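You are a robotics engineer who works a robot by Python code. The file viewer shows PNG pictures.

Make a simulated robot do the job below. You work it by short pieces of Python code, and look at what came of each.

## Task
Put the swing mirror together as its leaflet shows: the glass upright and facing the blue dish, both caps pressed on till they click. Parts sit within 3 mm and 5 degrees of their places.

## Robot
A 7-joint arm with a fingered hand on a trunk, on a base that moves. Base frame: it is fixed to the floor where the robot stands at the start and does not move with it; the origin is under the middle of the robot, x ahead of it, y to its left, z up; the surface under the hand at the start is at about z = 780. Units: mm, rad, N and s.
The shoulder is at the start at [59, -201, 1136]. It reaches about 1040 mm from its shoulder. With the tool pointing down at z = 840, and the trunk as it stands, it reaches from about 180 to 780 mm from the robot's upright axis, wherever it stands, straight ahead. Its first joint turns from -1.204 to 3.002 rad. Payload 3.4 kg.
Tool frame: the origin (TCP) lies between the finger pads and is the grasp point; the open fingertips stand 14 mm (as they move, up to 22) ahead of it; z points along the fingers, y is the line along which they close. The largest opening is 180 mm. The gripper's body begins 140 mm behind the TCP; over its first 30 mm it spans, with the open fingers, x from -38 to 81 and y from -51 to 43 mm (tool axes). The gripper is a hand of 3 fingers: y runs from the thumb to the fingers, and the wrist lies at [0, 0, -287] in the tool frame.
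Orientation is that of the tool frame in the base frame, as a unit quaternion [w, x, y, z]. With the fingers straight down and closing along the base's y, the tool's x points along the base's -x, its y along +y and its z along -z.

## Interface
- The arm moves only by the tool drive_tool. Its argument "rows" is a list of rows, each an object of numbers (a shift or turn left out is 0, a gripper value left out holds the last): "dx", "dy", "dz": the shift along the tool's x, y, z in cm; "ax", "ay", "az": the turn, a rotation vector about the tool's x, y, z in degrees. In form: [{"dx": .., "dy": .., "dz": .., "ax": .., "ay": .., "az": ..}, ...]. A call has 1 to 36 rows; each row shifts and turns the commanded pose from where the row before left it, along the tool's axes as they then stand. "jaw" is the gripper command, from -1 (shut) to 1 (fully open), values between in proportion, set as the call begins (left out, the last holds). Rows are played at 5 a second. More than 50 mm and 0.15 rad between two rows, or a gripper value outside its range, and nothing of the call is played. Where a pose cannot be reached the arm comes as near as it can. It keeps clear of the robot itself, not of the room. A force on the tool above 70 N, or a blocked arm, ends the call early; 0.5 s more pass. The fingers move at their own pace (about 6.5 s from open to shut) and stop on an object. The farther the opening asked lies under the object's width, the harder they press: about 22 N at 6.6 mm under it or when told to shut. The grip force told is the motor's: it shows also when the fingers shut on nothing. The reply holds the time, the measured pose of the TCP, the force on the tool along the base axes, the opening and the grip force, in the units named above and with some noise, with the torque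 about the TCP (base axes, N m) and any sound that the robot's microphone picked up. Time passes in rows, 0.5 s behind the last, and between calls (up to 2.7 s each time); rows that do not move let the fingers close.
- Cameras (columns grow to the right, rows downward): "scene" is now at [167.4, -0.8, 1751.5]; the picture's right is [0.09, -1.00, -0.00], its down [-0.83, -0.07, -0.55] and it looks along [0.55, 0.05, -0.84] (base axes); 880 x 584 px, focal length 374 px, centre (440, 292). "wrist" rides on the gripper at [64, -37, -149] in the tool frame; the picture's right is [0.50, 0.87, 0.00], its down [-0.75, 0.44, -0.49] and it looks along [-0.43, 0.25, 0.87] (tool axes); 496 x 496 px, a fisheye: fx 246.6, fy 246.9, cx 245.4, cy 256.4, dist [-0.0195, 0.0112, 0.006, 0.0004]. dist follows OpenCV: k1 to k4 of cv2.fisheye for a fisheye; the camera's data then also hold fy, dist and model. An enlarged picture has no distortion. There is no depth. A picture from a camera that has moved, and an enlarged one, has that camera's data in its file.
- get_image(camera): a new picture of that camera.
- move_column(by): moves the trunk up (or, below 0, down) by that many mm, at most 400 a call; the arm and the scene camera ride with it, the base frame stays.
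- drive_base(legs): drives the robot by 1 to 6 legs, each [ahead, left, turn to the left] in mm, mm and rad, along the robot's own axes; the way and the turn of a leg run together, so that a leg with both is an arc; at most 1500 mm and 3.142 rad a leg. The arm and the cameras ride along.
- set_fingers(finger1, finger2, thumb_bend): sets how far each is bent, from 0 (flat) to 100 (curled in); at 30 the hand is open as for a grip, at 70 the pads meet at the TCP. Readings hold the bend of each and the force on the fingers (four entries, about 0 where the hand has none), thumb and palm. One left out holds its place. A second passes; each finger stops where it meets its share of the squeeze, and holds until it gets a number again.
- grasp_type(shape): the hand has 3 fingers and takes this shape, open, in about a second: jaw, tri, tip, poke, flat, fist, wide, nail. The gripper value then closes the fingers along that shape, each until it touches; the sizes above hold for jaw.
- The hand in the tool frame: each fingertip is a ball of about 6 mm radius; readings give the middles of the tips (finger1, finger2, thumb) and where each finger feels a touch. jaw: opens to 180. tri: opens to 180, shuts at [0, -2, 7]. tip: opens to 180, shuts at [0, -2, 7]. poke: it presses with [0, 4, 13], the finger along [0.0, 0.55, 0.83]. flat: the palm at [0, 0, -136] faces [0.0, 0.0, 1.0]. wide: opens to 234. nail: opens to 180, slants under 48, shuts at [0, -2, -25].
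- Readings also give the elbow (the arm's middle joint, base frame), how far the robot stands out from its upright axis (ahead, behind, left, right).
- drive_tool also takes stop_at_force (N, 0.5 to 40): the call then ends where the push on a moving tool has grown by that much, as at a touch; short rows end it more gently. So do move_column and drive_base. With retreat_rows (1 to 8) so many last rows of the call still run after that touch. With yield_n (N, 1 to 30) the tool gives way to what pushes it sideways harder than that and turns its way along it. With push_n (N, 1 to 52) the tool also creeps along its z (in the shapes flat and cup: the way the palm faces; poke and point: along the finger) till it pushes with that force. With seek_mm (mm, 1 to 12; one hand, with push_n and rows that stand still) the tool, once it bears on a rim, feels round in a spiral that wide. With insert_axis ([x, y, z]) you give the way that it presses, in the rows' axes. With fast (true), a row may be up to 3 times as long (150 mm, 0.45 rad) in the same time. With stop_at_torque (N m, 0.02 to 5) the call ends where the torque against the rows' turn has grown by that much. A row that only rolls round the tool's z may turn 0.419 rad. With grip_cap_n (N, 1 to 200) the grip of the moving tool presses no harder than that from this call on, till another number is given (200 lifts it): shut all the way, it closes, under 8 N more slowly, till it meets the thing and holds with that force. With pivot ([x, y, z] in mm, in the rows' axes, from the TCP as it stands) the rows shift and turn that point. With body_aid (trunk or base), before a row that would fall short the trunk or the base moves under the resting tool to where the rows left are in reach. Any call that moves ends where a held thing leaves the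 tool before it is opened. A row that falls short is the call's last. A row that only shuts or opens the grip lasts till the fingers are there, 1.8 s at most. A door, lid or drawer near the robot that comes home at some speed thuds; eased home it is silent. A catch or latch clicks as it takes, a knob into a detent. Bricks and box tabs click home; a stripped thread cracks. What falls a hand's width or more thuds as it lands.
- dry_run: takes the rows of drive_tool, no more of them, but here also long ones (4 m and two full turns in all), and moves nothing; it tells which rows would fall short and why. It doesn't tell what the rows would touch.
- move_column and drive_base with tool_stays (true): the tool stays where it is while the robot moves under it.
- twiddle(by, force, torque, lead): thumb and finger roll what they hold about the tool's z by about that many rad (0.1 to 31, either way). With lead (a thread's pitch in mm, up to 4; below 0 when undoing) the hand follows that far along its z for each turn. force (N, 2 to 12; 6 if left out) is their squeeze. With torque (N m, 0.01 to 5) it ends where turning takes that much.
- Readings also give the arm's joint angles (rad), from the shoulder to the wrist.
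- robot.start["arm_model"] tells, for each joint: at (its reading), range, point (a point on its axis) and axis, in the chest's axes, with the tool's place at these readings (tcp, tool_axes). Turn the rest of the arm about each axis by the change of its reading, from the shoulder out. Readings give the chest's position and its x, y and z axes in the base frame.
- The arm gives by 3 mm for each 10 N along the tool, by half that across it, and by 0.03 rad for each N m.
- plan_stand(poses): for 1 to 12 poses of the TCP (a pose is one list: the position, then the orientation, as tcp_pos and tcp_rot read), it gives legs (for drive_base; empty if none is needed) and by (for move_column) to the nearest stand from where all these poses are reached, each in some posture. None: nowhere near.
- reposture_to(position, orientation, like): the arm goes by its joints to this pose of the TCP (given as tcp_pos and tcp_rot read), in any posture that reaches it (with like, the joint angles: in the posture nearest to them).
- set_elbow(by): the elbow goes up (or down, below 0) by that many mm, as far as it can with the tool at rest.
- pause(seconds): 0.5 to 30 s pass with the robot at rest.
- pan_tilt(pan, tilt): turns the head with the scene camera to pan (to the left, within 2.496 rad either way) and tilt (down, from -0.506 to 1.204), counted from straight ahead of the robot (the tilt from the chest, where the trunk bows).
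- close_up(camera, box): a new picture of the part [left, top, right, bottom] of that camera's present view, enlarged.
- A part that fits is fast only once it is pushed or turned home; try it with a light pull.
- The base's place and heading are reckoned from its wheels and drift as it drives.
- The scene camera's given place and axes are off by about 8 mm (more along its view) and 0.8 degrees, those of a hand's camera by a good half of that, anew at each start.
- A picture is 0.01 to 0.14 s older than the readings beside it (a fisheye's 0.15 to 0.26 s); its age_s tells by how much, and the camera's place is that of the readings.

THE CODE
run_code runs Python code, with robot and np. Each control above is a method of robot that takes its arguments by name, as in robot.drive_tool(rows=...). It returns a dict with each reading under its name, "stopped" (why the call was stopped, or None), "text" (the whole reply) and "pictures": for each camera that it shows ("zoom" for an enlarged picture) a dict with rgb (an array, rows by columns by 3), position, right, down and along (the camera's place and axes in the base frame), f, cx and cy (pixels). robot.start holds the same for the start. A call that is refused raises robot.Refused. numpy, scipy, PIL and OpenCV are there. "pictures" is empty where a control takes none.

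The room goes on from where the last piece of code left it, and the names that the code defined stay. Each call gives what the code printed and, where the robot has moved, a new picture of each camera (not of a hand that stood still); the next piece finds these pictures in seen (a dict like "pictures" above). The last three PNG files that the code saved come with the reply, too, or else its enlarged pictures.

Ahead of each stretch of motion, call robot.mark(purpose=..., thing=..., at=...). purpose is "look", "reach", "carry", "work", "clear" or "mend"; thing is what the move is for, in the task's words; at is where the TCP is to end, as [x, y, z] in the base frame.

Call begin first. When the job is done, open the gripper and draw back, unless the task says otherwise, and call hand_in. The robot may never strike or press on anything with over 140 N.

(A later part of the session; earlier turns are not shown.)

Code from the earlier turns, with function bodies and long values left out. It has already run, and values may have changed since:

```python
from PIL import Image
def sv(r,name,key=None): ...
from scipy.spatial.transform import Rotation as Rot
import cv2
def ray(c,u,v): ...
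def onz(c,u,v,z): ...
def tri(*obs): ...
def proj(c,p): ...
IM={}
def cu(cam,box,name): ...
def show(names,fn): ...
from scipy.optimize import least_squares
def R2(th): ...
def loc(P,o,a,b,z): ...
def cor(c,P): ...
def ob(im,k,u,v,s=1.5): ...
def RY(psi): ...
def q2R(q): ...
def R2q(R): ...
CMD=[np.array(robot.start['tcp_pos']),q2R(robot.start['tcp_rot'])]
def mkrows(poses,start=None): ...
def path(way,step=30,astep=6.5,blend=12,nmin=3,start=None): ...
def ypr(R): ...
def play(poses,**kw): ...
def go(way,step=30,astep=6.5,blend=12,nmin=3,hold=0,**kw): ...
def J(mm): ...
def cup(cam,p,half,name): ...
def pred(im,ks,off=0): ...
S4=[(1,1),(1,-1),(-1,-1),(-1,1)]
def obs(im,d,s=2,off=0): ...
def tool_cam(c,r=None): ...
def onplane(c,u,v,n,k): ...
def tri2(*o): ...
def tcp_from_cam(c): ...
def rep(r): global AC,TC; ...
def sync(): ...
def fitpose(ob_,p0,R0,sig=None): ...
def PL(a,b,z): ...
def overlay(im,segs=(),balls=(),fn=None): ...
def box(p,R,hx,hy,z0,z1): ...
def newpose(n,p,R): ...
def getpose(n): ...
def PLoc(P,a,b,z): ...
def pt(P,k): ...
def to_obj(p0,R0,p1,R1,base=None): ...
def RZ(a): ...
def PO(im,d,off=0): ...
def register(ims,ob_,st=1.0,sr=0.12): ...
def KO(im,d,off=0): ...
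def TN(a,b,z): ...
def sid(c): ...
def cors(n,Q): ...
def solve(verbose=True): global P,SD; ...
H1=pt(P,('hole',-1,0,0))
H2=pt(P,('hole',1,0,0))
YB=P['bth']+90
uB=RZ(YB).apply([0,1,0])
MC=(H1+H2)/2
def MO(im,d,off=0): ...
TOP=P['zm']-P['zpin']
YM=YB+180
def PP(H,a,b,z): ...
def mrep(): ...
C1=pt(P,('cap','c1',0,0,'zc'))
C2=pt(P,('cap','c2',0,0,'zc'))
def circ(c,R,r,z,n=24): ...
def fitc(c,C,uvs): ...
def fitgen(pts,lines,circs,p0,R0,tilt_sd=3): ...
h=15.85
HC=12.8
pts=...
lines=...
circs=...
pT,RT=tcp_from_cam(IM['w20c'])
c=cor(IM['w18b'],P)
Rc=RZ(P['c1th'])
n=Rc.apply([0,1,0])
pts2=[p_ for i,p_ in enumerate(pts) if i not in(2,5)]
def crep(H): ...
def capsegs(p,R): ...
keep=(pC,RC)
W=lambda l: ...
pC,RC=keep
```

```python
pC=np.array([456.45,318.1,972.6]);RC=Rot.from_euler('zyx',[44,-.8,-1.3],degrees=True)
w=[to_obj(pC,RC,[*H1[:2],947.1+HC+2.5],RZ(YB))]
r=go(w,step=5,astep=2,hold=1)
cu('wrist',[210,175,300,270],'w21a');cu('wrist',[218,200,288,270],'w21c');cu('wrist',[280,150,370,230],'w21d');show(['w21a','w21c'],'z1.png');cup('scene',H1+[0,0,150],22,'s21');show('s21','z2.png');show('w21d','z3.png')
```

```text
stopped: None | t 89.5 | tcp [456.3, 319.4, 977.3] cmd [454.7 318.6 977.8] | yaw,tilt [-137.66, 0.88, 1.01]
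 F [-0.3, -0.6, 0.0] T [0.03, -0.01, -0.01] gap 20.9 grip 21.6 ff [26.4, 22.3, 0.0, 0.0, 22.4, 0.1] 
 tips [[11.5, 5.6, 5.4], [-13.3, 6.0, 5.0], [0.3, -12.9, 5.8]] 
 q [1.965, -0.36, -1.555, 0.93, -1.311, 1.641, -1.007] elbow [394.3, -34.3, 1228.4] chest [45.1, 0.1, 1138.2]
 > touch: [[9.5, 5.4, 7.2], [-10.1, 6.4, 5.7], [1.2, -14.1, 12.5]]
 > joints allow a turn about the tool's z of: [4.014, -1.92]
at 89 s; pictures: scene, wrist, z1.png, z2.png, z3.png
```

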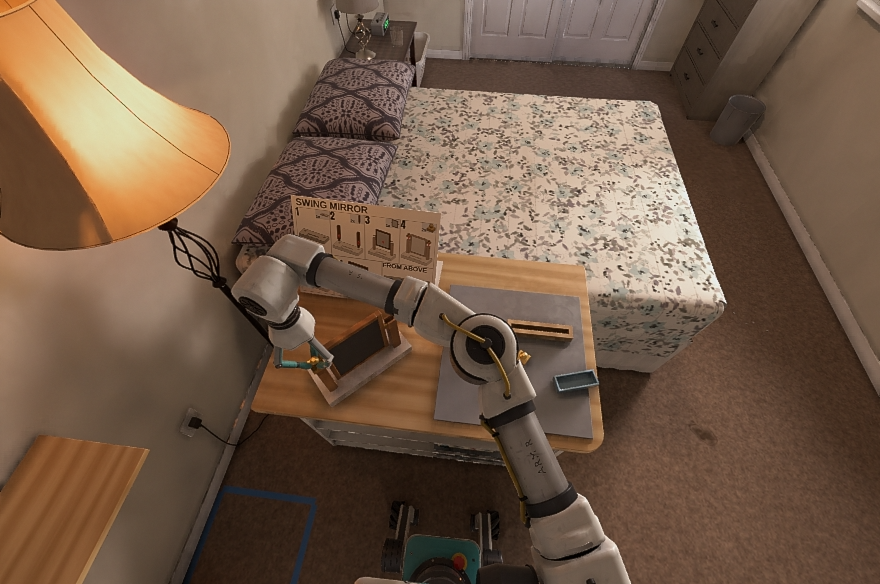

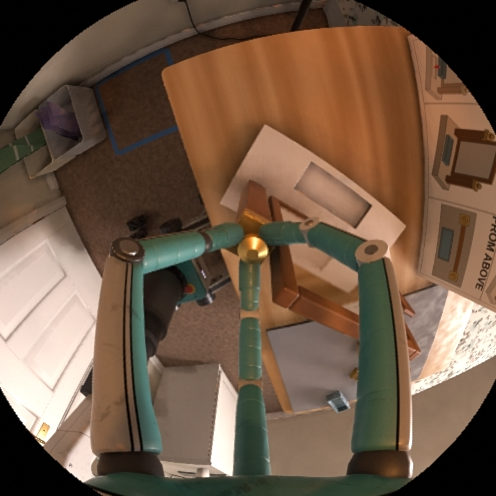

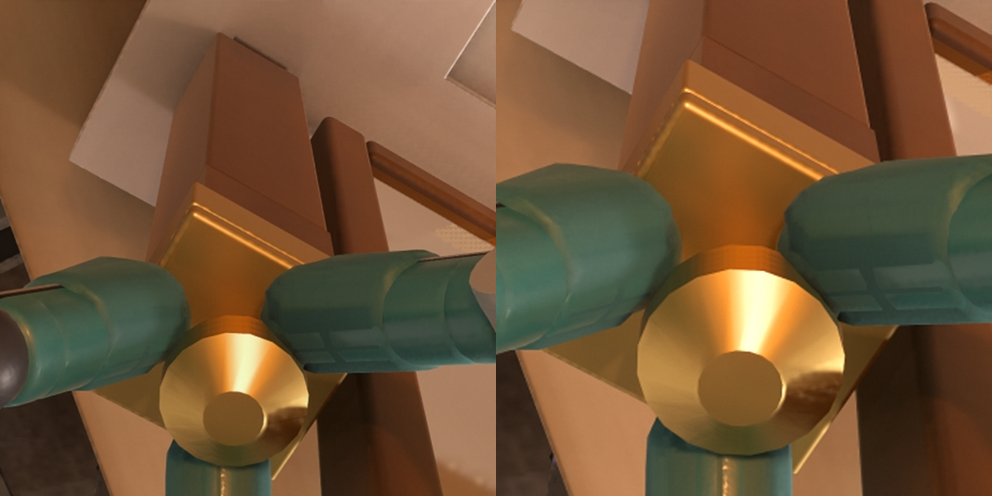

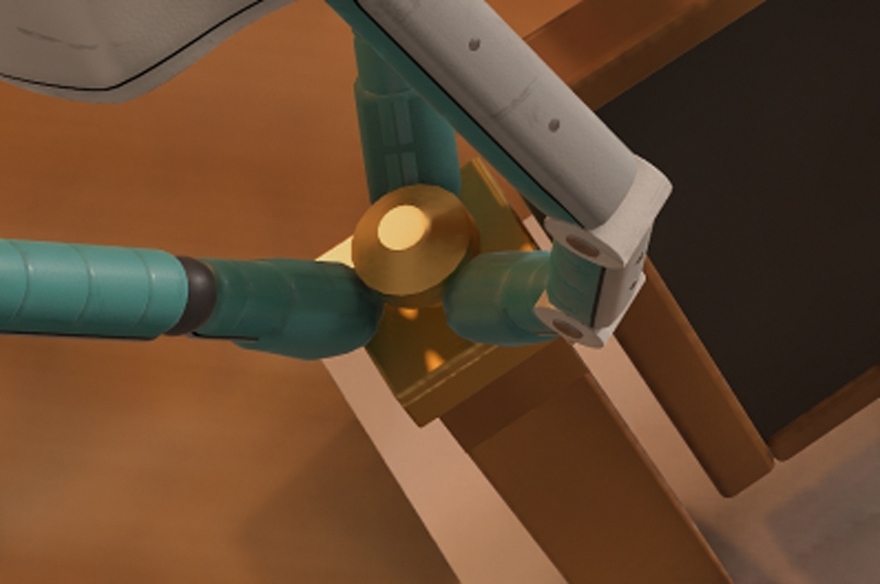

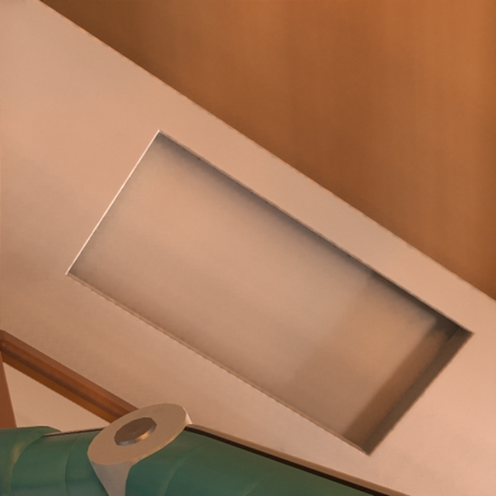

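```python
register(['w21a','w21c','w21d'],KO('w21d',{('pock',1,1,'zb'):(474,333),('pock',1,-1,'zb'):(368,456),('pock',-1,-1,'zb'):(65,273),('pock',-1,1,'zb'):(160,129)})+KO('w21a',{('base',-1,-1,'zb'):(69,159)})+[('w21c',PP(H1,1,1,'zs'),(704-496,35)),('w21c',PP(H1,1,-1,'zs'),(874-496,131))],st=2)
register(['s21'],[('s21',PP(H1,-1,1,'zs'),(468,454)),('s21',PP(H1,-1,-1,'zs'),(588,373))])
rn=lambda l:[(x[0].replace('20','21'),)+x[1:] for x in W(l)]
pC,RC=fitgen(rn(pts2),rn(lines),rn(circs),[*H1[:2],964],RZ(YB));crep(H1)
pC,RC=fitgen(rn(pts2)+MO('s21',{(0,0,20.5):(402,228),(-h,h,-HC):(421,429),(h,-h,0):(477,156)}),rn(lines),rn(circs),[*H1[:2],964],RZ(YB));crep(H1)
```

```text
reg [-0.95, 2.21, -1.19, -0.07, -0.1, -0.0] res [-0.4, 0.1, 0.7, -0.4, 1.9, 1.0, 0.6, 0.8, 0.2, 0.0, -0.4, 0.4, -0.9, -1.3]
reg [-0.07, 0.05, 0.0, 0.01, 0.02, 0.0] res [-0.3, -0.2, 0.3, 0.3]
res [-0.5, 2.7, 0.1, 0.7, 0.2, 0.1, 0.1, 0.9, 0.3, -0.8, -1.7, -1.5, 0.2, 0.2, -0.1, -0.1, 0.0]
pose [456.  319.5 963.4] zyx [43.03, 0.12, -0.26] sd [0.12, 0.26, 0.55] [0.35, 0.36, 0.45]
cap bottom - post top [ 0.5 -0.1  3.6] axis [0.3 0.1]
res [-0.2, 1.7, 0.3, 4.2, -1.1, 2.0, -1.8, 0.4, -1.8, 0.6, 0.3, 0.4, 0.1, 1.7, 2.6, 0.5, -1.4, -0.7, 1.5, 1.0, 0.7, -0.2, 0.1]
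pose [455.7 318.8 961.9] zyx [43.2, 0.2, -0.54] sd [0.08, 0.12, 0.22] [0.36, 0.31, 0.37]
cap bottom - post top [-0.2 -0.6  2.1] axis [0.5 0.3]
at 89 s; pictures: none, as the robot has not moved
```

```python
base_cmd=[CMD[0]+uB*.3,CMD[1]]
robot.mark(purpose='work',thing='cap',at=(base_cmd[0]-[0,0,13]).tolist())
r=go([(base_cmd[0]-[0,0,19],CMD[1])],step=2.2,stop_at_force=18)
print(r['text'])
cu('wrist',[210,175,300,270],'w22a');cu('wrist',[218,200,288,270],'w22c');show(['w22a','w22c'],'z1.png');cup('scene',H1+[0,0,150],22,'s22');show('s22','z2.png')
```

```text
stopped: None | t 91.8 | tcp [455.3, 321.4, 966.1] cmd [454.5 318.8 958.8] | yaw,tilt [-137.66, 0.79, 1.41]
 F [1.8, 0.1, 14.2] T [0.06, -0.04, -0.02] gap 21.3 grip 21.5 ff [33.0, 26.9, 0.0, 0.0, 24.1, 0.0] 
 tips [[11.5, 5.6, 5.4], [-13.3, 6.0, 5.0], [0.3, -12.9, 5.8]] 
 q [1.948, -0.356, -1.566, 0.944, -1.321, 1.62, -0.998] elbow [398.7, -34.7, 1220.9] chest [41.4, -0.0, 1137.7]
 > touch: [[9.1, 5.2, 7.9], [-10.2, 5.5, 5.7], [1.2, -14.2, 13.4]]
 > joints allow a turn about the tool's z of: [4.014, -1.92]
 > heard: snap
time_s: 91.8
tcp_pos: [455.3, 321.4, 966.1]
tcp_rot: [-0.014, 0.932, 0.361, -0.002]
wrist_force: [1.8, 0.1, 14.2]
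ft_torque: [0.06, -0.04, -0.02]
finger_gap: 21.3
gripper_force: 21.5
shape: jaw
bend: [68.0, 67.0, 66.0]
finger forces: [33.0, 26.9, 0.0, 0.0, 24.1, 0.0]
fingertips: [[11.5, 5.6, 5.4], [-13.3, 6.0, 5.0], [0.3, -12.9, 5.8]]
touch: [[9.1, 5.2, 7.9], [-10.2, 5.5, 5.7], [1.2, -14.2, 13.4]]
joint angles: [1.948, -0.356, -1.566, 0.944, -1.321, 1.62, -0.998]
elbow: [398.7, -34.7, 1220.9]
joints allow a turn about the tool's z of: [4.014, -1.92]
trunk travel left (down, up): [-244.0, 298.0]
robot x, y, heading: [-1.0, -4.4, 0.001]
stands out: [567.0, 256.0, 412.0, 278.0]
chest position: [41.4, -0.0, 1137.7]
chest axes: [[0.9911, 0.0001, -0.1328], [0.0, 1.0, 0.0009], [0.1328, -0.0009, 0.9911]]
head pan, tilt: [0.093, 0.988]
heard: snap
at 92 s; pictures: scene, wrist, z1.png, z2.png
```

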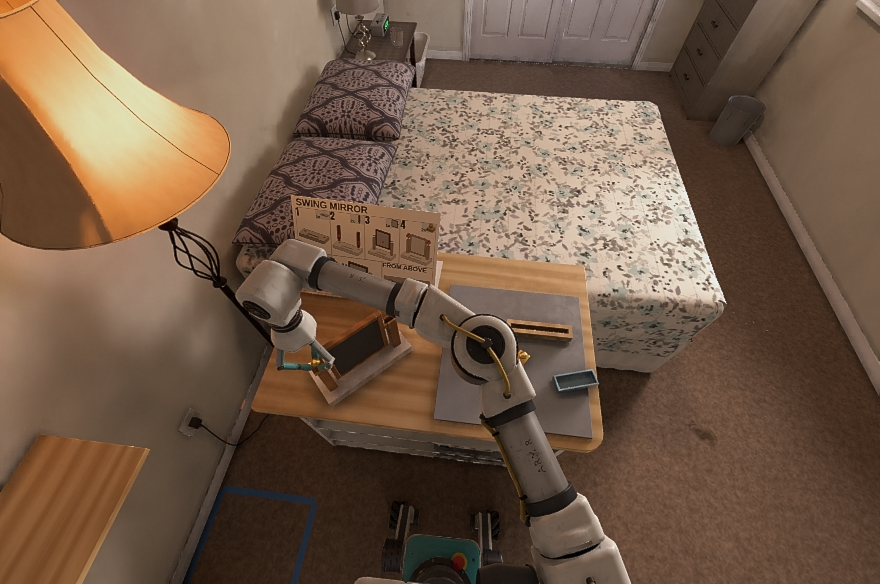

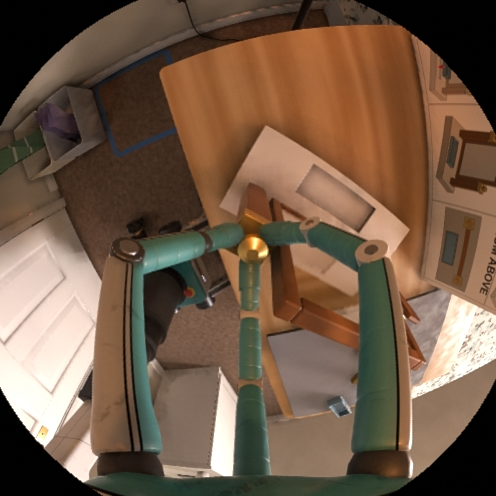

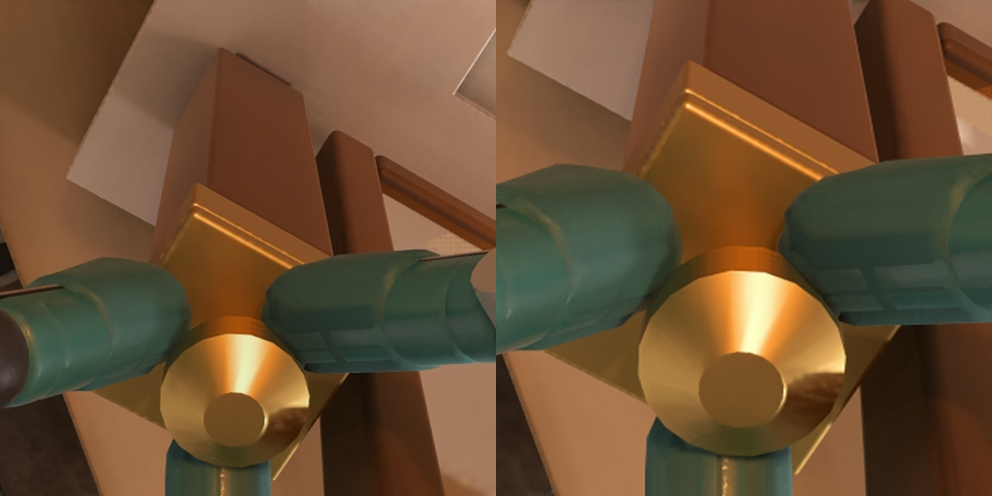

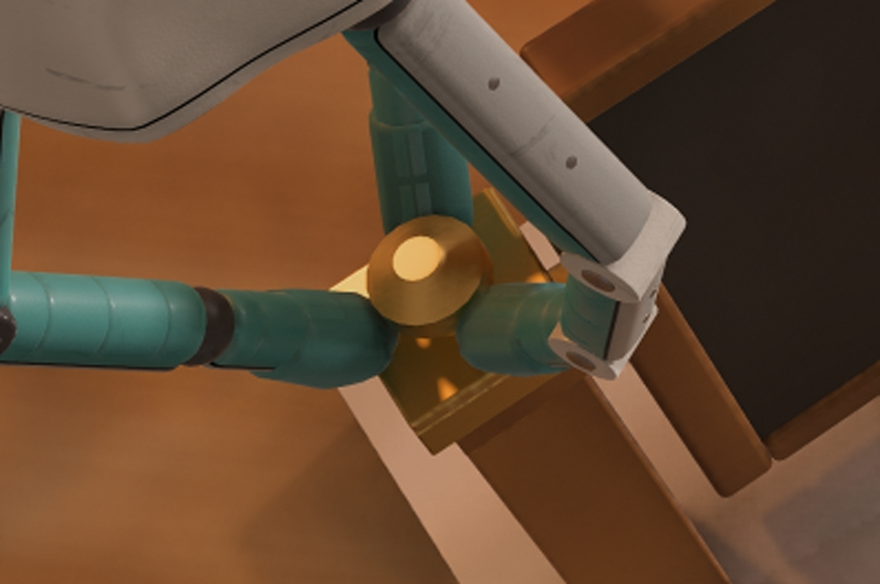

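```python
a=CMD[0].copy()
robot.mark(purpose='work',thing='cap',at=[a[0],a[1],969.5])
r=go([([a[0],a[1],969.5],CMD[1])],step=4,hold=3)
cu('wrist',[210,175,300,270],'w23a');cu('wrist',[240,230,370,360],'w23c');show(['w23a','w23c'],'z1.png');cup('scene',MC+[0,0,110],50,'s23');show('s23','z2.png')
```

```text
stopped: None | t 93.6 | tcp [455.6, 320.3, 968.7] cmd [454.5 318.8 969.5] | yaw,tilt [-137.66, 0.82, 1.16]
 F [-0.1, 0.8, -2.5] T [0.05, -0.01, -0.01] gap 20.7 grip 21.7 ff [27.3, 19.9, 0.0, 0.0, 22.7, 0.0] 
 tips [[11.5, 5.6, 5.4], [-12.9, 4.5, 5.0], [0.3, -12.9, 5.8]] 
 q [1.953, -0.36, -1.562, 0.941, -1.318, 1.628, -1.0] elbow [398.2, -37.9, 1223.7] chest [43.8, 0.9, 1137.0]
 > mean force: [0.41, 0.32, -3.23]
 > touch: [[9.2, 5.2, 6.0], [-10.6, 4.5, 4.9], [2.6, -13.8, 13.2]]
 > joints allow a turn about the tool's z of: [4.014, -1.92]
at 94 s; pictures: scene, wrist, z1.png, z2.png
```

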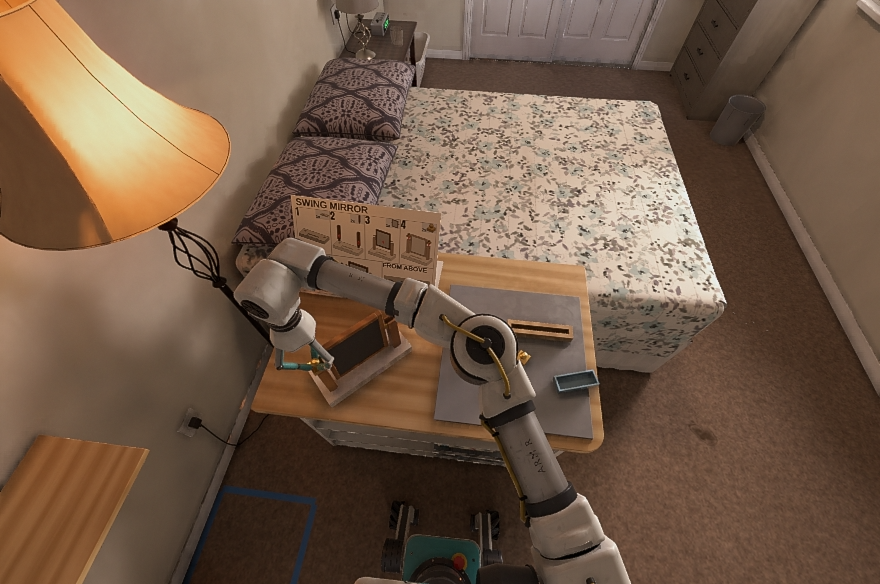

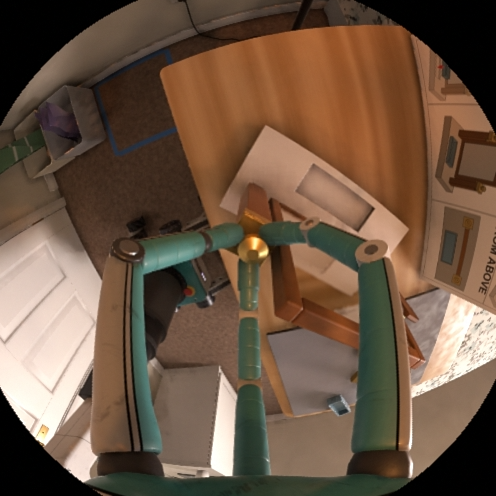

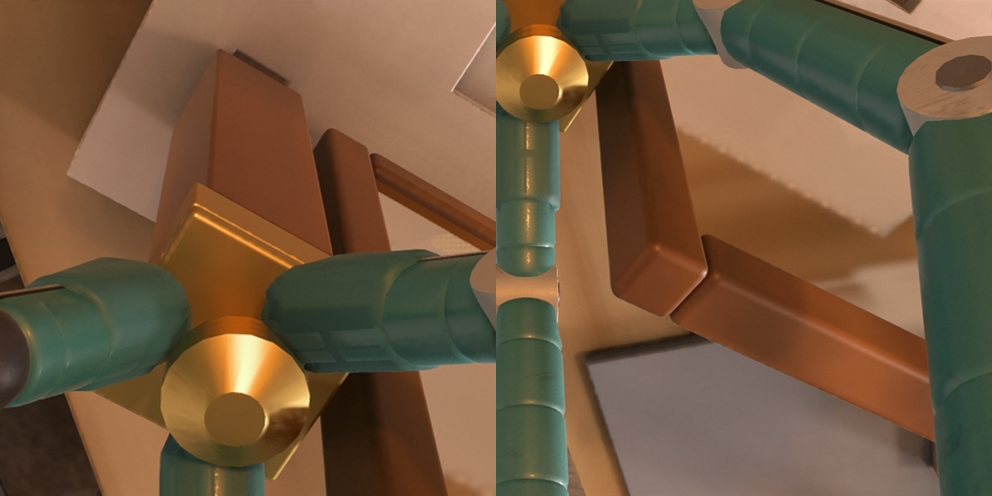

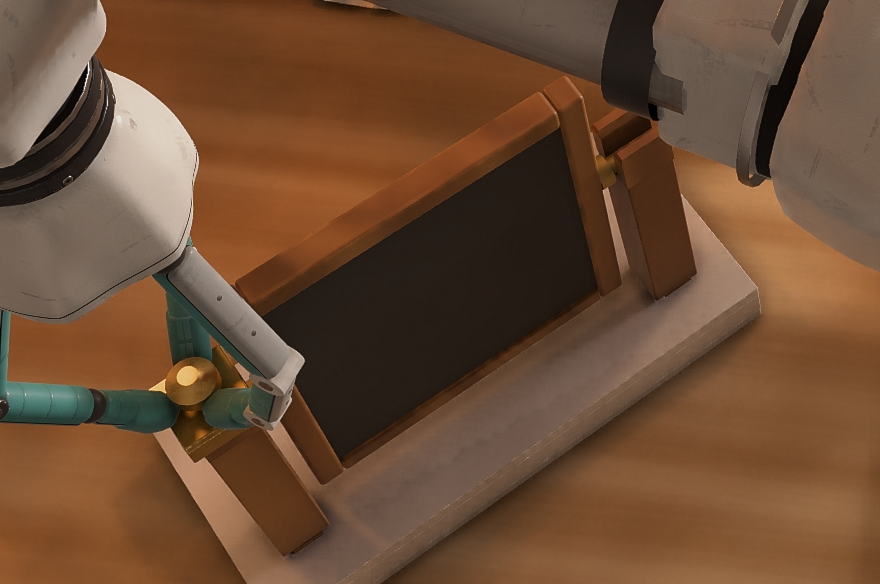

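```python
o=MO('s23',{(-6,80,TOP):(568,73),(6,80,TOP):(584,92),(6,-80,-104):(323,486),(6,80,-104):(622,283)})+MO('w23c',{(-6,-80,TOP):(657,242),(6,-80,TOP):(610,293)},496)
pM,RM=fitpose(o,[524,246,927],RZ(YM));mrep()
ps2=YB+120+(P['c2th']+90-YB)
w=[([a[0],a[1],1042],RY(YB+180)),([480,200,1046],RY(210)),([C2[0]-2,C2[1]+12,900],RY(ps2)),([C2[0],C2[1]-1,845],RY(ps2))]
t=robot.dry_run(rows=mkrows(w+[([C2[0],C2[1],812],RY(ps2)),([H2[0],H2[1],1040],RY(YB+120)),([H2[0],H2[1],958],RY(YB+120))]))['text'];print(t,ps2)
if t.startswith('every'):
    r=go([([a[0],a[1],965.3],CMD[1])],step=4)
    robot.mark(purpose='clear',thing='cap',at=[a[0],a[1],1042])
    r=play([(np.array([a[0],a[1],z]),CMD[1]) for z in(966,966.5,967,967,967.5)],jaw=J(42))
    assert r['finger_gap']>36
    robot.mark(purpose='reach',thing='cap',at=[C2[0],C2[1],813])
    r=go(w,step=28,blend=8,hold=1)
    cu('wrist',[220,190,282,252],'w24b');cu('wrist',[195,160,305,290],'w24a');show(['w24b','w24a'],'z1.png')
    cup('scene',MC+[0,0,110],50,'s24');show('s24','z2.png')
    pred('w24b',[('cap','c2',a_,b,'zc') for a_,b in S4]+[('cap','c2',0,0,'zk')])
```

```text
res [-1.2, -0.3, -0.4, 1.9, -0.5, 0.3, 0.9, -0.4, -1.5, 2.3, 4.9, -1.6]
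pose [523.8 246.6 928.9] zyx [-136.63, -1.2, 2.24] axis [-0.021, -0.0391, 0.999]
pin-slot (n,u,z over post top) [ -0.2   0.2 -16.7] bottom [  4.2 -18.3  19.2]
pin-slot (n,u,z over post top) [  0.2   0.2 -19.5] bottom [ 4.5 21.7 17. ]
every row is in reach
fingertips at the last pose, as now bent (base frame): [[602.0, 166.0, 953.0], [579.0, 174.0, 953.0], [597.0, 187.0, 952.0]] 175.61760576100238
stopped: None | t 94.9 | tcp [454.3, 321.1, 965.6] cmd [454.5 318.8 965.3] | yaw,tilt [-137.66, 0.82, 1.16]
 F [0.2, -0.7, 2.4] T [0.06, -0.05, 0.0] gap 21.7 grip 22.5 ff [29.2, 21.1, 0.0, 0.0, 23.3, 0.0] 
 tips [[11.5, 5.6, 5.4], [-12.9, 4.5, 5.0], [0.3, -12.9, 5.8]] 
 q [1.95, -0.358, -1.564, 0.944, -1.321, 1.623, -0.998] elbow [401.0, -35.6, 1221.6] chest [45.0, 1.1, 1136.9]
 > touch: [[9.6, 6.1, 7.0], [-9.7, 4.4, 5.5], [2.5, -13.6, 13.3]]
 > joints allow a turn about the tool's z of: [4.014, -1.92]
stopped: None | t 97.2 | tcp [453.8, 320.6, 967.7] cmd [454.5 318.8 967.5] | yaw,tilt [-137.66, 0.78, 1.05]
 F [0.1, -0.4, 0.3] T [0.0, 0.02, 0.01] gap 41.3 grip 0.1 ff [0.0, 0.0, 0.0, 0.0, 0.0, 0.1] 
 tips [[23.8, 14.1, 8.6], [-23.6, 13.5, 8.2], [-0.4, -27.5, 7.0]] 
 q [1.951, -0.36, -1.562, 0.942, -1.319, 1.628, -0.998] elbow [394.0, -35.9, 1220.8] chest [45.1, 1.3, 1136.9]
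 > joints allow a turn about the tool's z of: [4.014, -1.92]
stopped: None | t 103.3 | tcp [582.6, -180.6, 846.1] cmd [ 583.5 -181.1  845. ] | yaw,tilt [175.64, 0.12, -0.11]
 F [-0.5, 0.3, 0.2] T [0.03, -0.01, 0.0] gap 41.3 grip 0.0 ff [0.0, 0.0, 0.1, 0.0, 0.0, 0.0] 
 tips [[23.8, 14.1, 8.6], [-23.3, 14.1, 6.8], [-0.4, -27.5, 7.0]] 
 q [1.801, 0.787, -1.709, 1.58, -1.506, 1.506, -0.709] elbow [352.4, -452.2, 1159.8] chest [43.4, -4.1, 1137.3]
 > joints allow a turn about the tool's z of: [3.665, -2.269]
w24b {('cap', 'c2', 1, 1, 'zc'): (304, 52), ('cap', 'c2', 1, -1, 'zc'): (440, 298), ('cap', 'c2', -1, -1, 'zc'): (193, 425), ('cap', 'c2', -1, 1, 'zc'): (47, 197), ('cap', 'c2', 0, 0, 'zk'): (247, 322)}
at 103 s; pictures: scene, wrist, z1.png, z2.png
```

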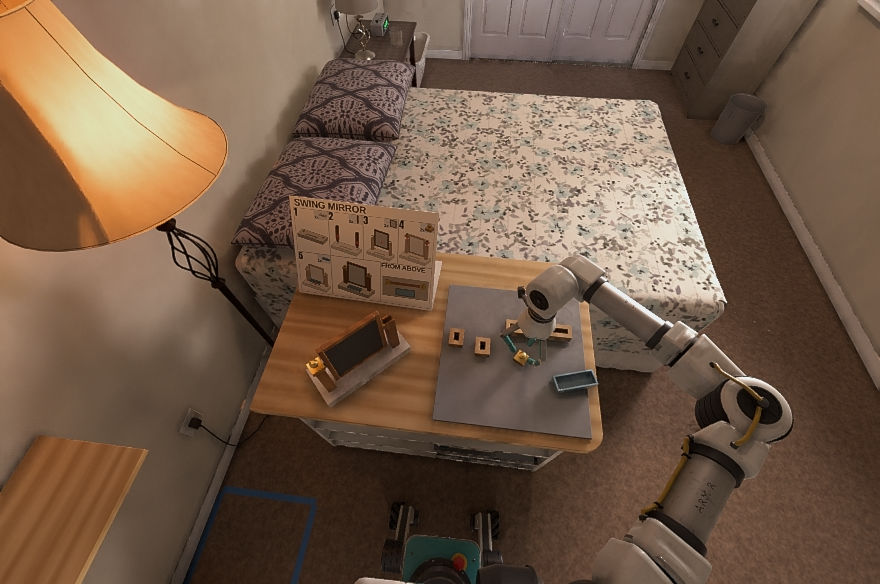

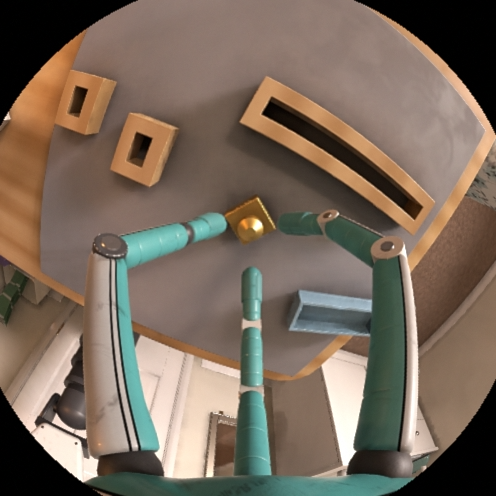

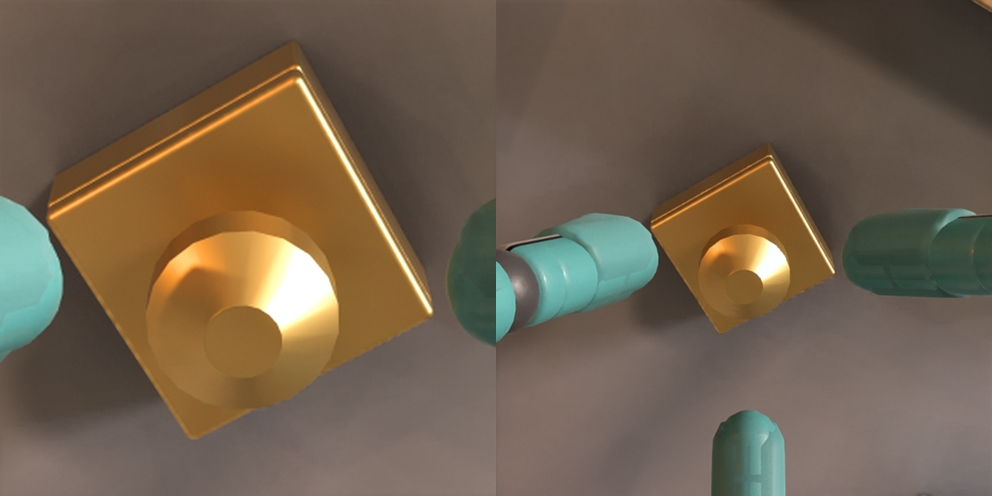

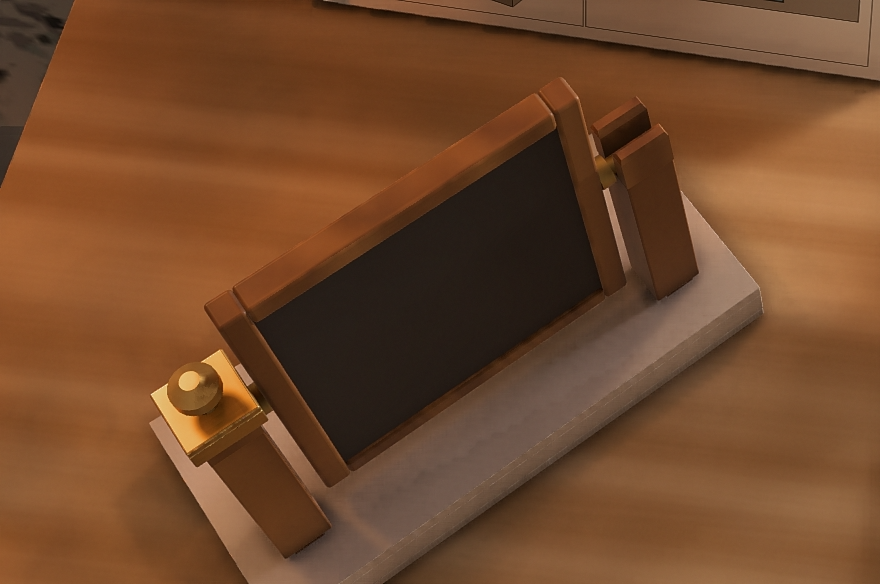

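```python
register(['w24a','w24b'],KO('w24b',{('cap','c2',1,1,'zc'):(299,72),('cap','c2',1,-1,'zc'):(435,316),('cap','c2',-1,-1,'zc'):(190,442),('cap','c2',-1,1,'zc'):(45,217),('cap','c2',0,0,'zk'):(244,341)}),st=2)
pT,RT=tcp_from_cam(IM['w24b']);print(pT,C2,CMD[0])
ims=[]
for i in range(6):
    r=robot.close_up(camera='scene',box=[325,368,361,392]);p_=r['pictures']['zoom'];print(r.get('time_s'),r['text'][:100]);ims.append(cv2.resize(np.asarray(p_['rgb']).astype('uint8'),(330,219)))
Image.fromarray(np.vstack([np.hstack(ims[:3]),np.hstack(ims[3:])])).save('z1.png')
```

```text
reg [1.92, 0.6, 0.12, -0.01, -0.05, -0.02] res [0.7, 0.7, 0.4, -0.1, 0.5, -0.6, -0.7, -0.9, -0.8, 0.6]
[ 584.4 -180.6  845. ] [ 583.5 -180.1  798.4] [ 583.5 -181.1  845. ]
None 16.00 times; it has an f, cx and cy of its own
None 16.00 times; it has an f, cx and cy of its own
None 16.00 times; it has an f, cx and cy of its own
None 16.00 times; it has an f, cx and cy of its own
None 16.00 times; it has an f, cx and cy of its own
None 16.00 times; it has an f, cx and cy of its own
at 103 s; pictures: z1.png
```

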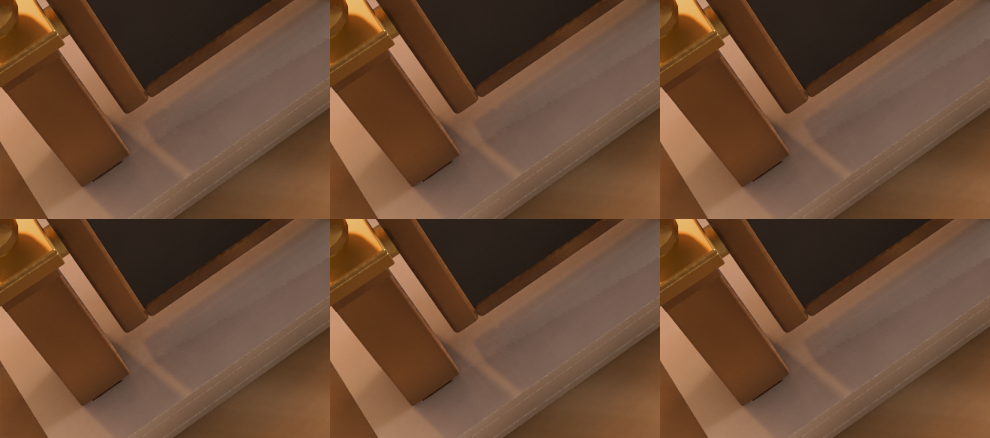

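```python
p_['cam']='scene';print('mirror corner then/now',RZ(YB).inv().apply(onz(cor(IM['s24'],P),331,488,823)-H1),RZ(YB).inv().apply(onz(cor(p_,P),132*880/330,114*880/330,823)-H1))
for n_,uv in(('s18',(332,491)),('s20',(746,528)),('s21',(729,498)),('s22',(727,498))): print(n_,RZ(YB).inv().apply(onz(cor(IM[n_],P),*uv,823)-H1))
g=np.array([582.6,-180.6,813.0])
robot.mark(purpose='reach',thing='cap',at=g.tolist())
r=go([(g+[0,0,22],CMD[1]),(g,CMD[1])],step=8,blend=3,jaw=J(31))
r=play([tuple(CMD)]*6,jaw=-1)
cu('wrist',[210,190,290,270],'w25a');show('w25a','z1.png')
if min(r['finger forces'][i] for i in(0,1,4))>10:
    Rg=RY(YB+120)
    w=[(g+[0,0,50],CMD[1]),([592,70,1022],RY(166)),([H2[0]+1,H2[1]-8,1042],Rg),([H2[0]+1.2,H2[1]-2.5,988],Rg)]
    robot.mark(purpose='carry',thing='cap',at=[H2[0],H2[1],966])
    r=go(w,step=28,blend=8,hold=2)
    cu('wrist',[200,150,300,250],'w26a');cu('wrist',[218,200,288,270],'w26c');show(['w26a','w26c'],'z2.png');cup('scene',H2+[0,0,150],24,'s26');show('s26','z3.png')
```

```text
mirror corner then/now [ -2.9 -20.4  16.1] [ -3.7 -21.4  16.1]
s18 [ -4.3 -20.   16.1]
s20 [ -8.8 -19.5  16.1]
s21 [ -1.6 -19.7  16.1]
s22 [ -0.8 -20.2  16.1]
stopped: None | t 105.0 | tcp [581.5, -181.2, 815.3] cmd [ 582.6 -180.6  813. ] | yaw,tilt [175.64, 0.23, -0.11]
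 F [0.5, 0.5, -0.2] T [0.01, 0.03, -0.01] gap 31.2 grip 0.0 ff [0.1, 0.0, 0.0, 0.0, 0.0, 0.0] 
 tips [[18.5, 10.7, 7.5], [-18.9, 11.1, 6.7], [0.4, -21.9, 6.9]] 
 q [1.754, 0.784, -1.721, 1.578, -1.539, 1.461, -0.705] elbow [354.2, -450.3, 1143.3] chest [43.5, -4.1, 1137.3]
 > joints allow a turn about the tool's z of: [3.665, -2.269]
stopped: None | t 106.9 | tcp [581.4, -181.0, 814.9] cmd [ 582.6 -180.6  813. ] | yaw,tilt [175.76, 0.12, -0.11]
 F [0.7, -0.2, 0.5] T [-0.03, 0.0, 0.02] gap 21.8 grip 15.5 ff [14.3, 19.9, 0.0, 0.0, 21.6, 0.0] 
 tips [[8.5, 4.6, 5.3], [-9.9, 8.5, 5.7], [0.3, -15.3, 4.5]] 
 q [1.754, 0.784, -1.721, 1.58, -1.539, 1.459, -0.703] elbow [354.2, -450.3, 1143.3] chest [43.5, -4.1, 1137.3]
 > mean force: [0.26, 0.0, 0.29]
 > touch: [[7.5, 2.7, 4.8], [-8.7, 6.4, 7.0], [0.8, -13.2, 6.0]]
 > joints allow a turn about the tool's z of: [3.665, -2.269]
stopped: None | t 111.6 | tcp [594.3, 172.5, 988.2] cmd [593.7 171.1 988. ] | yaw,tilt [163.32, -0.32, -0.16]
 F [-0.6, -1.0, -0.4] T [-0.01, 0.01, 0.03] gap 21.7 grip 15.4 ff [12.4, 19.0, 0.0, 0.0, 23.2, 0.0] 
 tips [[9.0, 3.7, 4.7], [-10.5, 7.1, 6.5], [-0.3, -15.5, 6.6]] 
 q [1.96, -0.073, -1.616, 0.92, -1.335, 1.676, -0.279] elbow [429.1, -143.8, 1235.5] chest [43.2, -1.1, 1137.6]
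 > mean force: [0.11, 0.23, -0.58]
 > touch: [[6.9, 3.1, 4.9], [-8.4, 5.6, 7.4], [0.7, -13.8, 6.1]]
 > joints allow a turn about the tool's z of: [3.316, -2.618]
at 112 s; pictures: scene, wrist, z1.png, z2.png, z3.png
```

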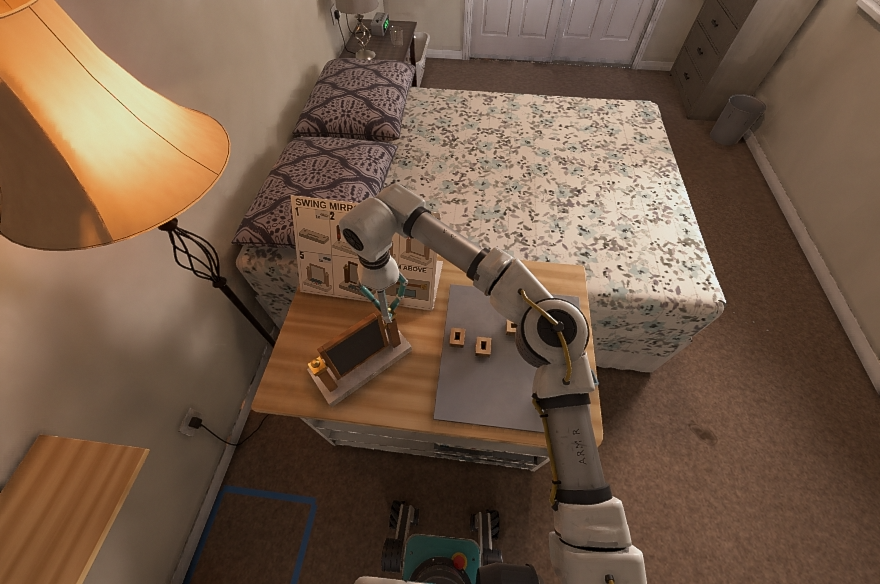

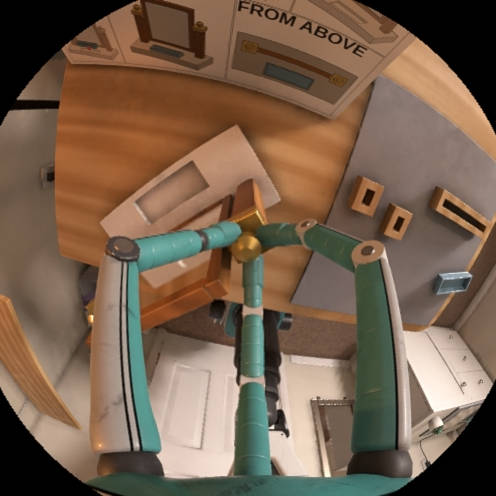

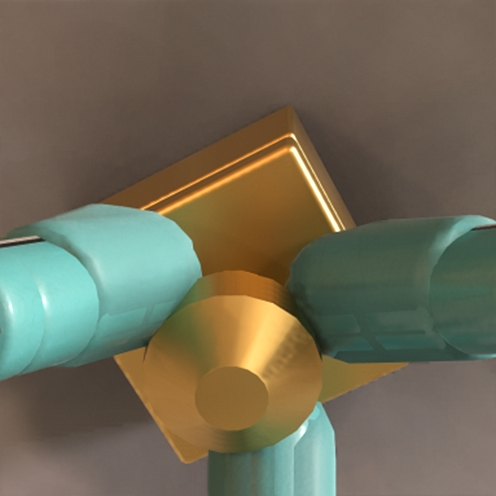

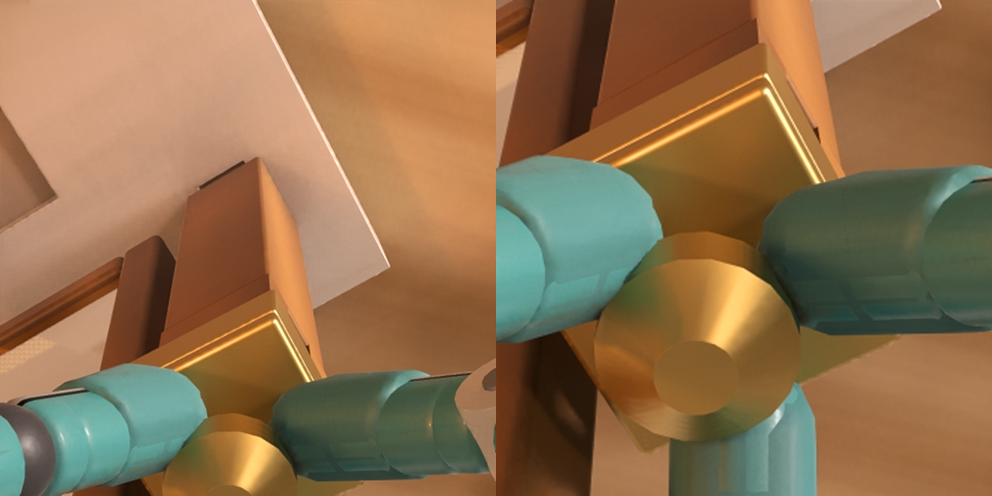

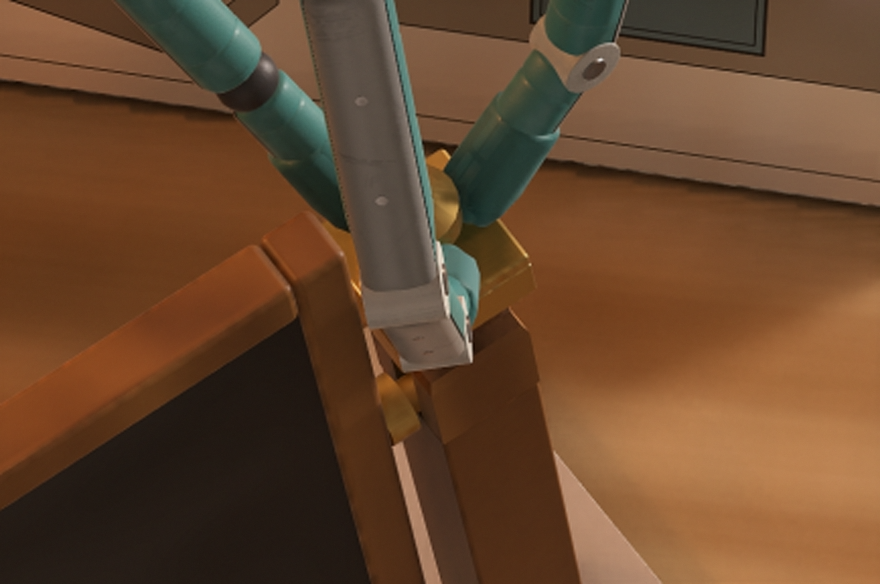

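```python
cu('wrist',[125,115,255,232],'w26d');show('w26d','z1.png')
pred('w26d',[('pock',a_,b,'zb') for a_,b in S4]+[('base',1,1,'zb')])
register(['w26a','w26c','w26d'],KO('w26a',{('base',1,-1,'zb'):(390,266),('pock',1,-1,'zb'):(58,197),('hole',1,1,1):(243,160),('hole',1,-1,1):(197,187)})+[('w26c',PP(H2,1,1,'zs'),(593-496,109)),('w26c',PP(H2,1,-1,'zs'),(755-496,18))],st=2)
register(['s26'],[('s26',PP(H2,-1,1,'zs'),(443,444)),('s26',PP(H2,-1,-1,'zs'),(539,381))])
pts=MO('w26c',{(0,0,20.5):(696,378),(h,-h,-HC):(764,41),(-h,h,0):(640,455)},496)
sp=MO('s26',{(-h,-h,0):(531,261),(-h,-h,-HC):(536,288),(h,-h,0):(445,148)})
lines=[('w26c',(-h,h,0),(h,h,0),[(561-496,331),(600-496,393)]),('w26c',(-h,-h,0),(-h,h,0),[(803-496,382),(899-496,337)]),('w26c',(h,h,-HC),(h,-h,-HC),[(545-496,155)]),('w26c',(h,-h,-HC),(-h,-h,-HC),[(838-496,176)])]
circs=[('w26c',10,14.9,[(594-496,350),(700-496,258),(799-496,350),(695-496,441),(768-496,285)]),('w26c',10,9.6,[(705-496,232)])]
pC,RC=fitgen(pts,lines,circs,[*H2[:2],974],RZ(YB));crep(H2);kw_=(pC,RC)
pC,RC=fitgen(pts+sp,lines,circs,[*H2[:2],974],RZ(YB));crep(H2)
overlay('w26c',capsegs(pC,RC),fn='z2.png');overlay('s26',capsegs(pC,RC),fn='z3.png')
```

```text
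w26d {('pock', 1, 1, 'zb'): (286, 235), ('pock', 1, -1, 'zb'): (348, 332), ('pock', -1, -1, 'zb'): (147, 455), ('pock', -1, 1, 'zb'): (80, 373), ('base', 1, 1, 'zb'): (432, 103)}
reg [1.72, 0.74, -0.33, 0.01, 0.09, -0.03] res [-0.2, 1.8, -1.1, 0.5, 0.7, -0.2, -0.1, 0.5, -0.1, -0.7, 0.3, -0.5]
reg [0.03, -0.01, 0.01, -0.0, -0.01, 0.0] res [0.3, 0.3, -0.3, -0.3]
res [-0.9, 1.7, -0.4, 0.4, 1.5, -0.2, 0.5, -0.8, 0.2, 1.9, 1.6, -1.9, -1.0, -0.7, -1.2, 2.8, -1.6, 1.5, -0.2, -0.6]
pose [594.7 176.5 971.9] zyx [41.74, -1.74, -0.48] sd [0.26, 0.09, 0.55] [0.32, 0.28, 0.33]
cap bottom - post top [ 3.7  0.3 12.1] axis [-0.9  1.5]
res [-0.6, 1.9, 0.3, 0.4, 1.5, -0.5, -3.0, -1.6, -0.5, 1.1, -2.6, 0.9, 0.2, -1.1, 0.3, 2.1, 1.6, -1.6, -0.7, -0.5, -1.5, 2.8, -1.7, 1.6, -0.2, -0.6]
pose [594.7 176.5 971.9] zyx [41.66, -1.8, -0.48] sd [0.11, 0.07, 0.24] [0.29, 0.28, 0.3]
cap bottom - post top [ 3.7  0.2 12. ] axis [-1.   1.6]
at 112 s; pictures: z1.png, z2.png, z3.png
```

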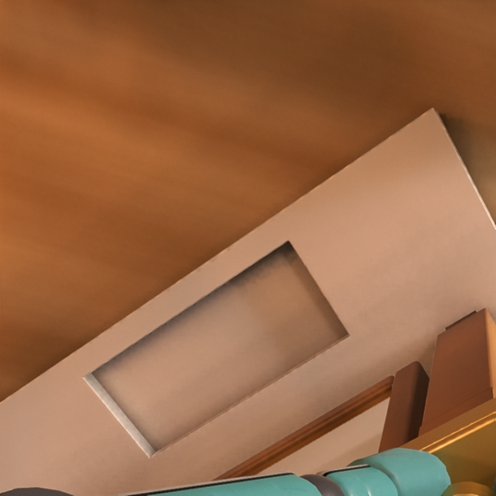

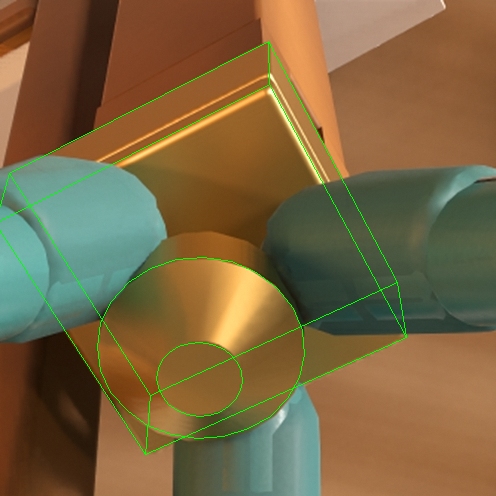

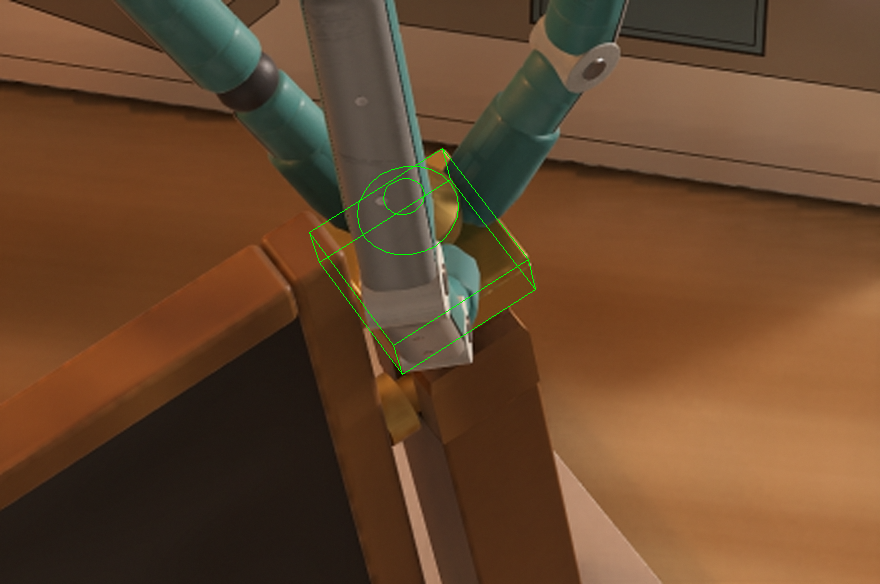

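```python
w=[to_obj(pC,RC,[*H2[:2],947.1+HC+2.5],RZ(YB))]
r=go(w,step=5,astep=2,hold=1)
cu('wrist',[200,150,300,250],'w27a');cu('wrist',[218,200,288,270],'w27c');show(['w27a','w27c'],'z1.png');cup('scene',H2+[0,0,150],24,'s27');show('s27','z2.png')
```

```text
stopped: None | t 113.0 | tcp [592.4, 170.2, 979.3] cmd [592.2 168.2 978.5] | yaw,tilt [164.71, 1.82, 0.24]
 F [0.2, -0.1, 0.0] T [-0.03, 0.0, -0.02] gap 21.6 grip 15.5 ff [11.4, 19.4, 0.0, 0.1, 23.6, 0.0] 
 tips [[9.0, 3.7, 4.7], [-10.5, 7.1, 6.5], [-0.3, -15.5, 6.6]] 
 q [1.937, -0.07, -1.614, 0.906, -1.323, 1.684, -0.319] elbow [432.6, -138.8, 1221.6] chest [43.3, -1.3, 1137.6]
 > touch: [[6.9, 2.9, 4.5], [-9.0, 6.4, 6.9], [0.8, -14.2, 6.6]]
 > joints allow a turn about the tool's z of: [3.316, -2.618]
at 113 s; pictures: scene, wrist, z1.png, z2.png
```

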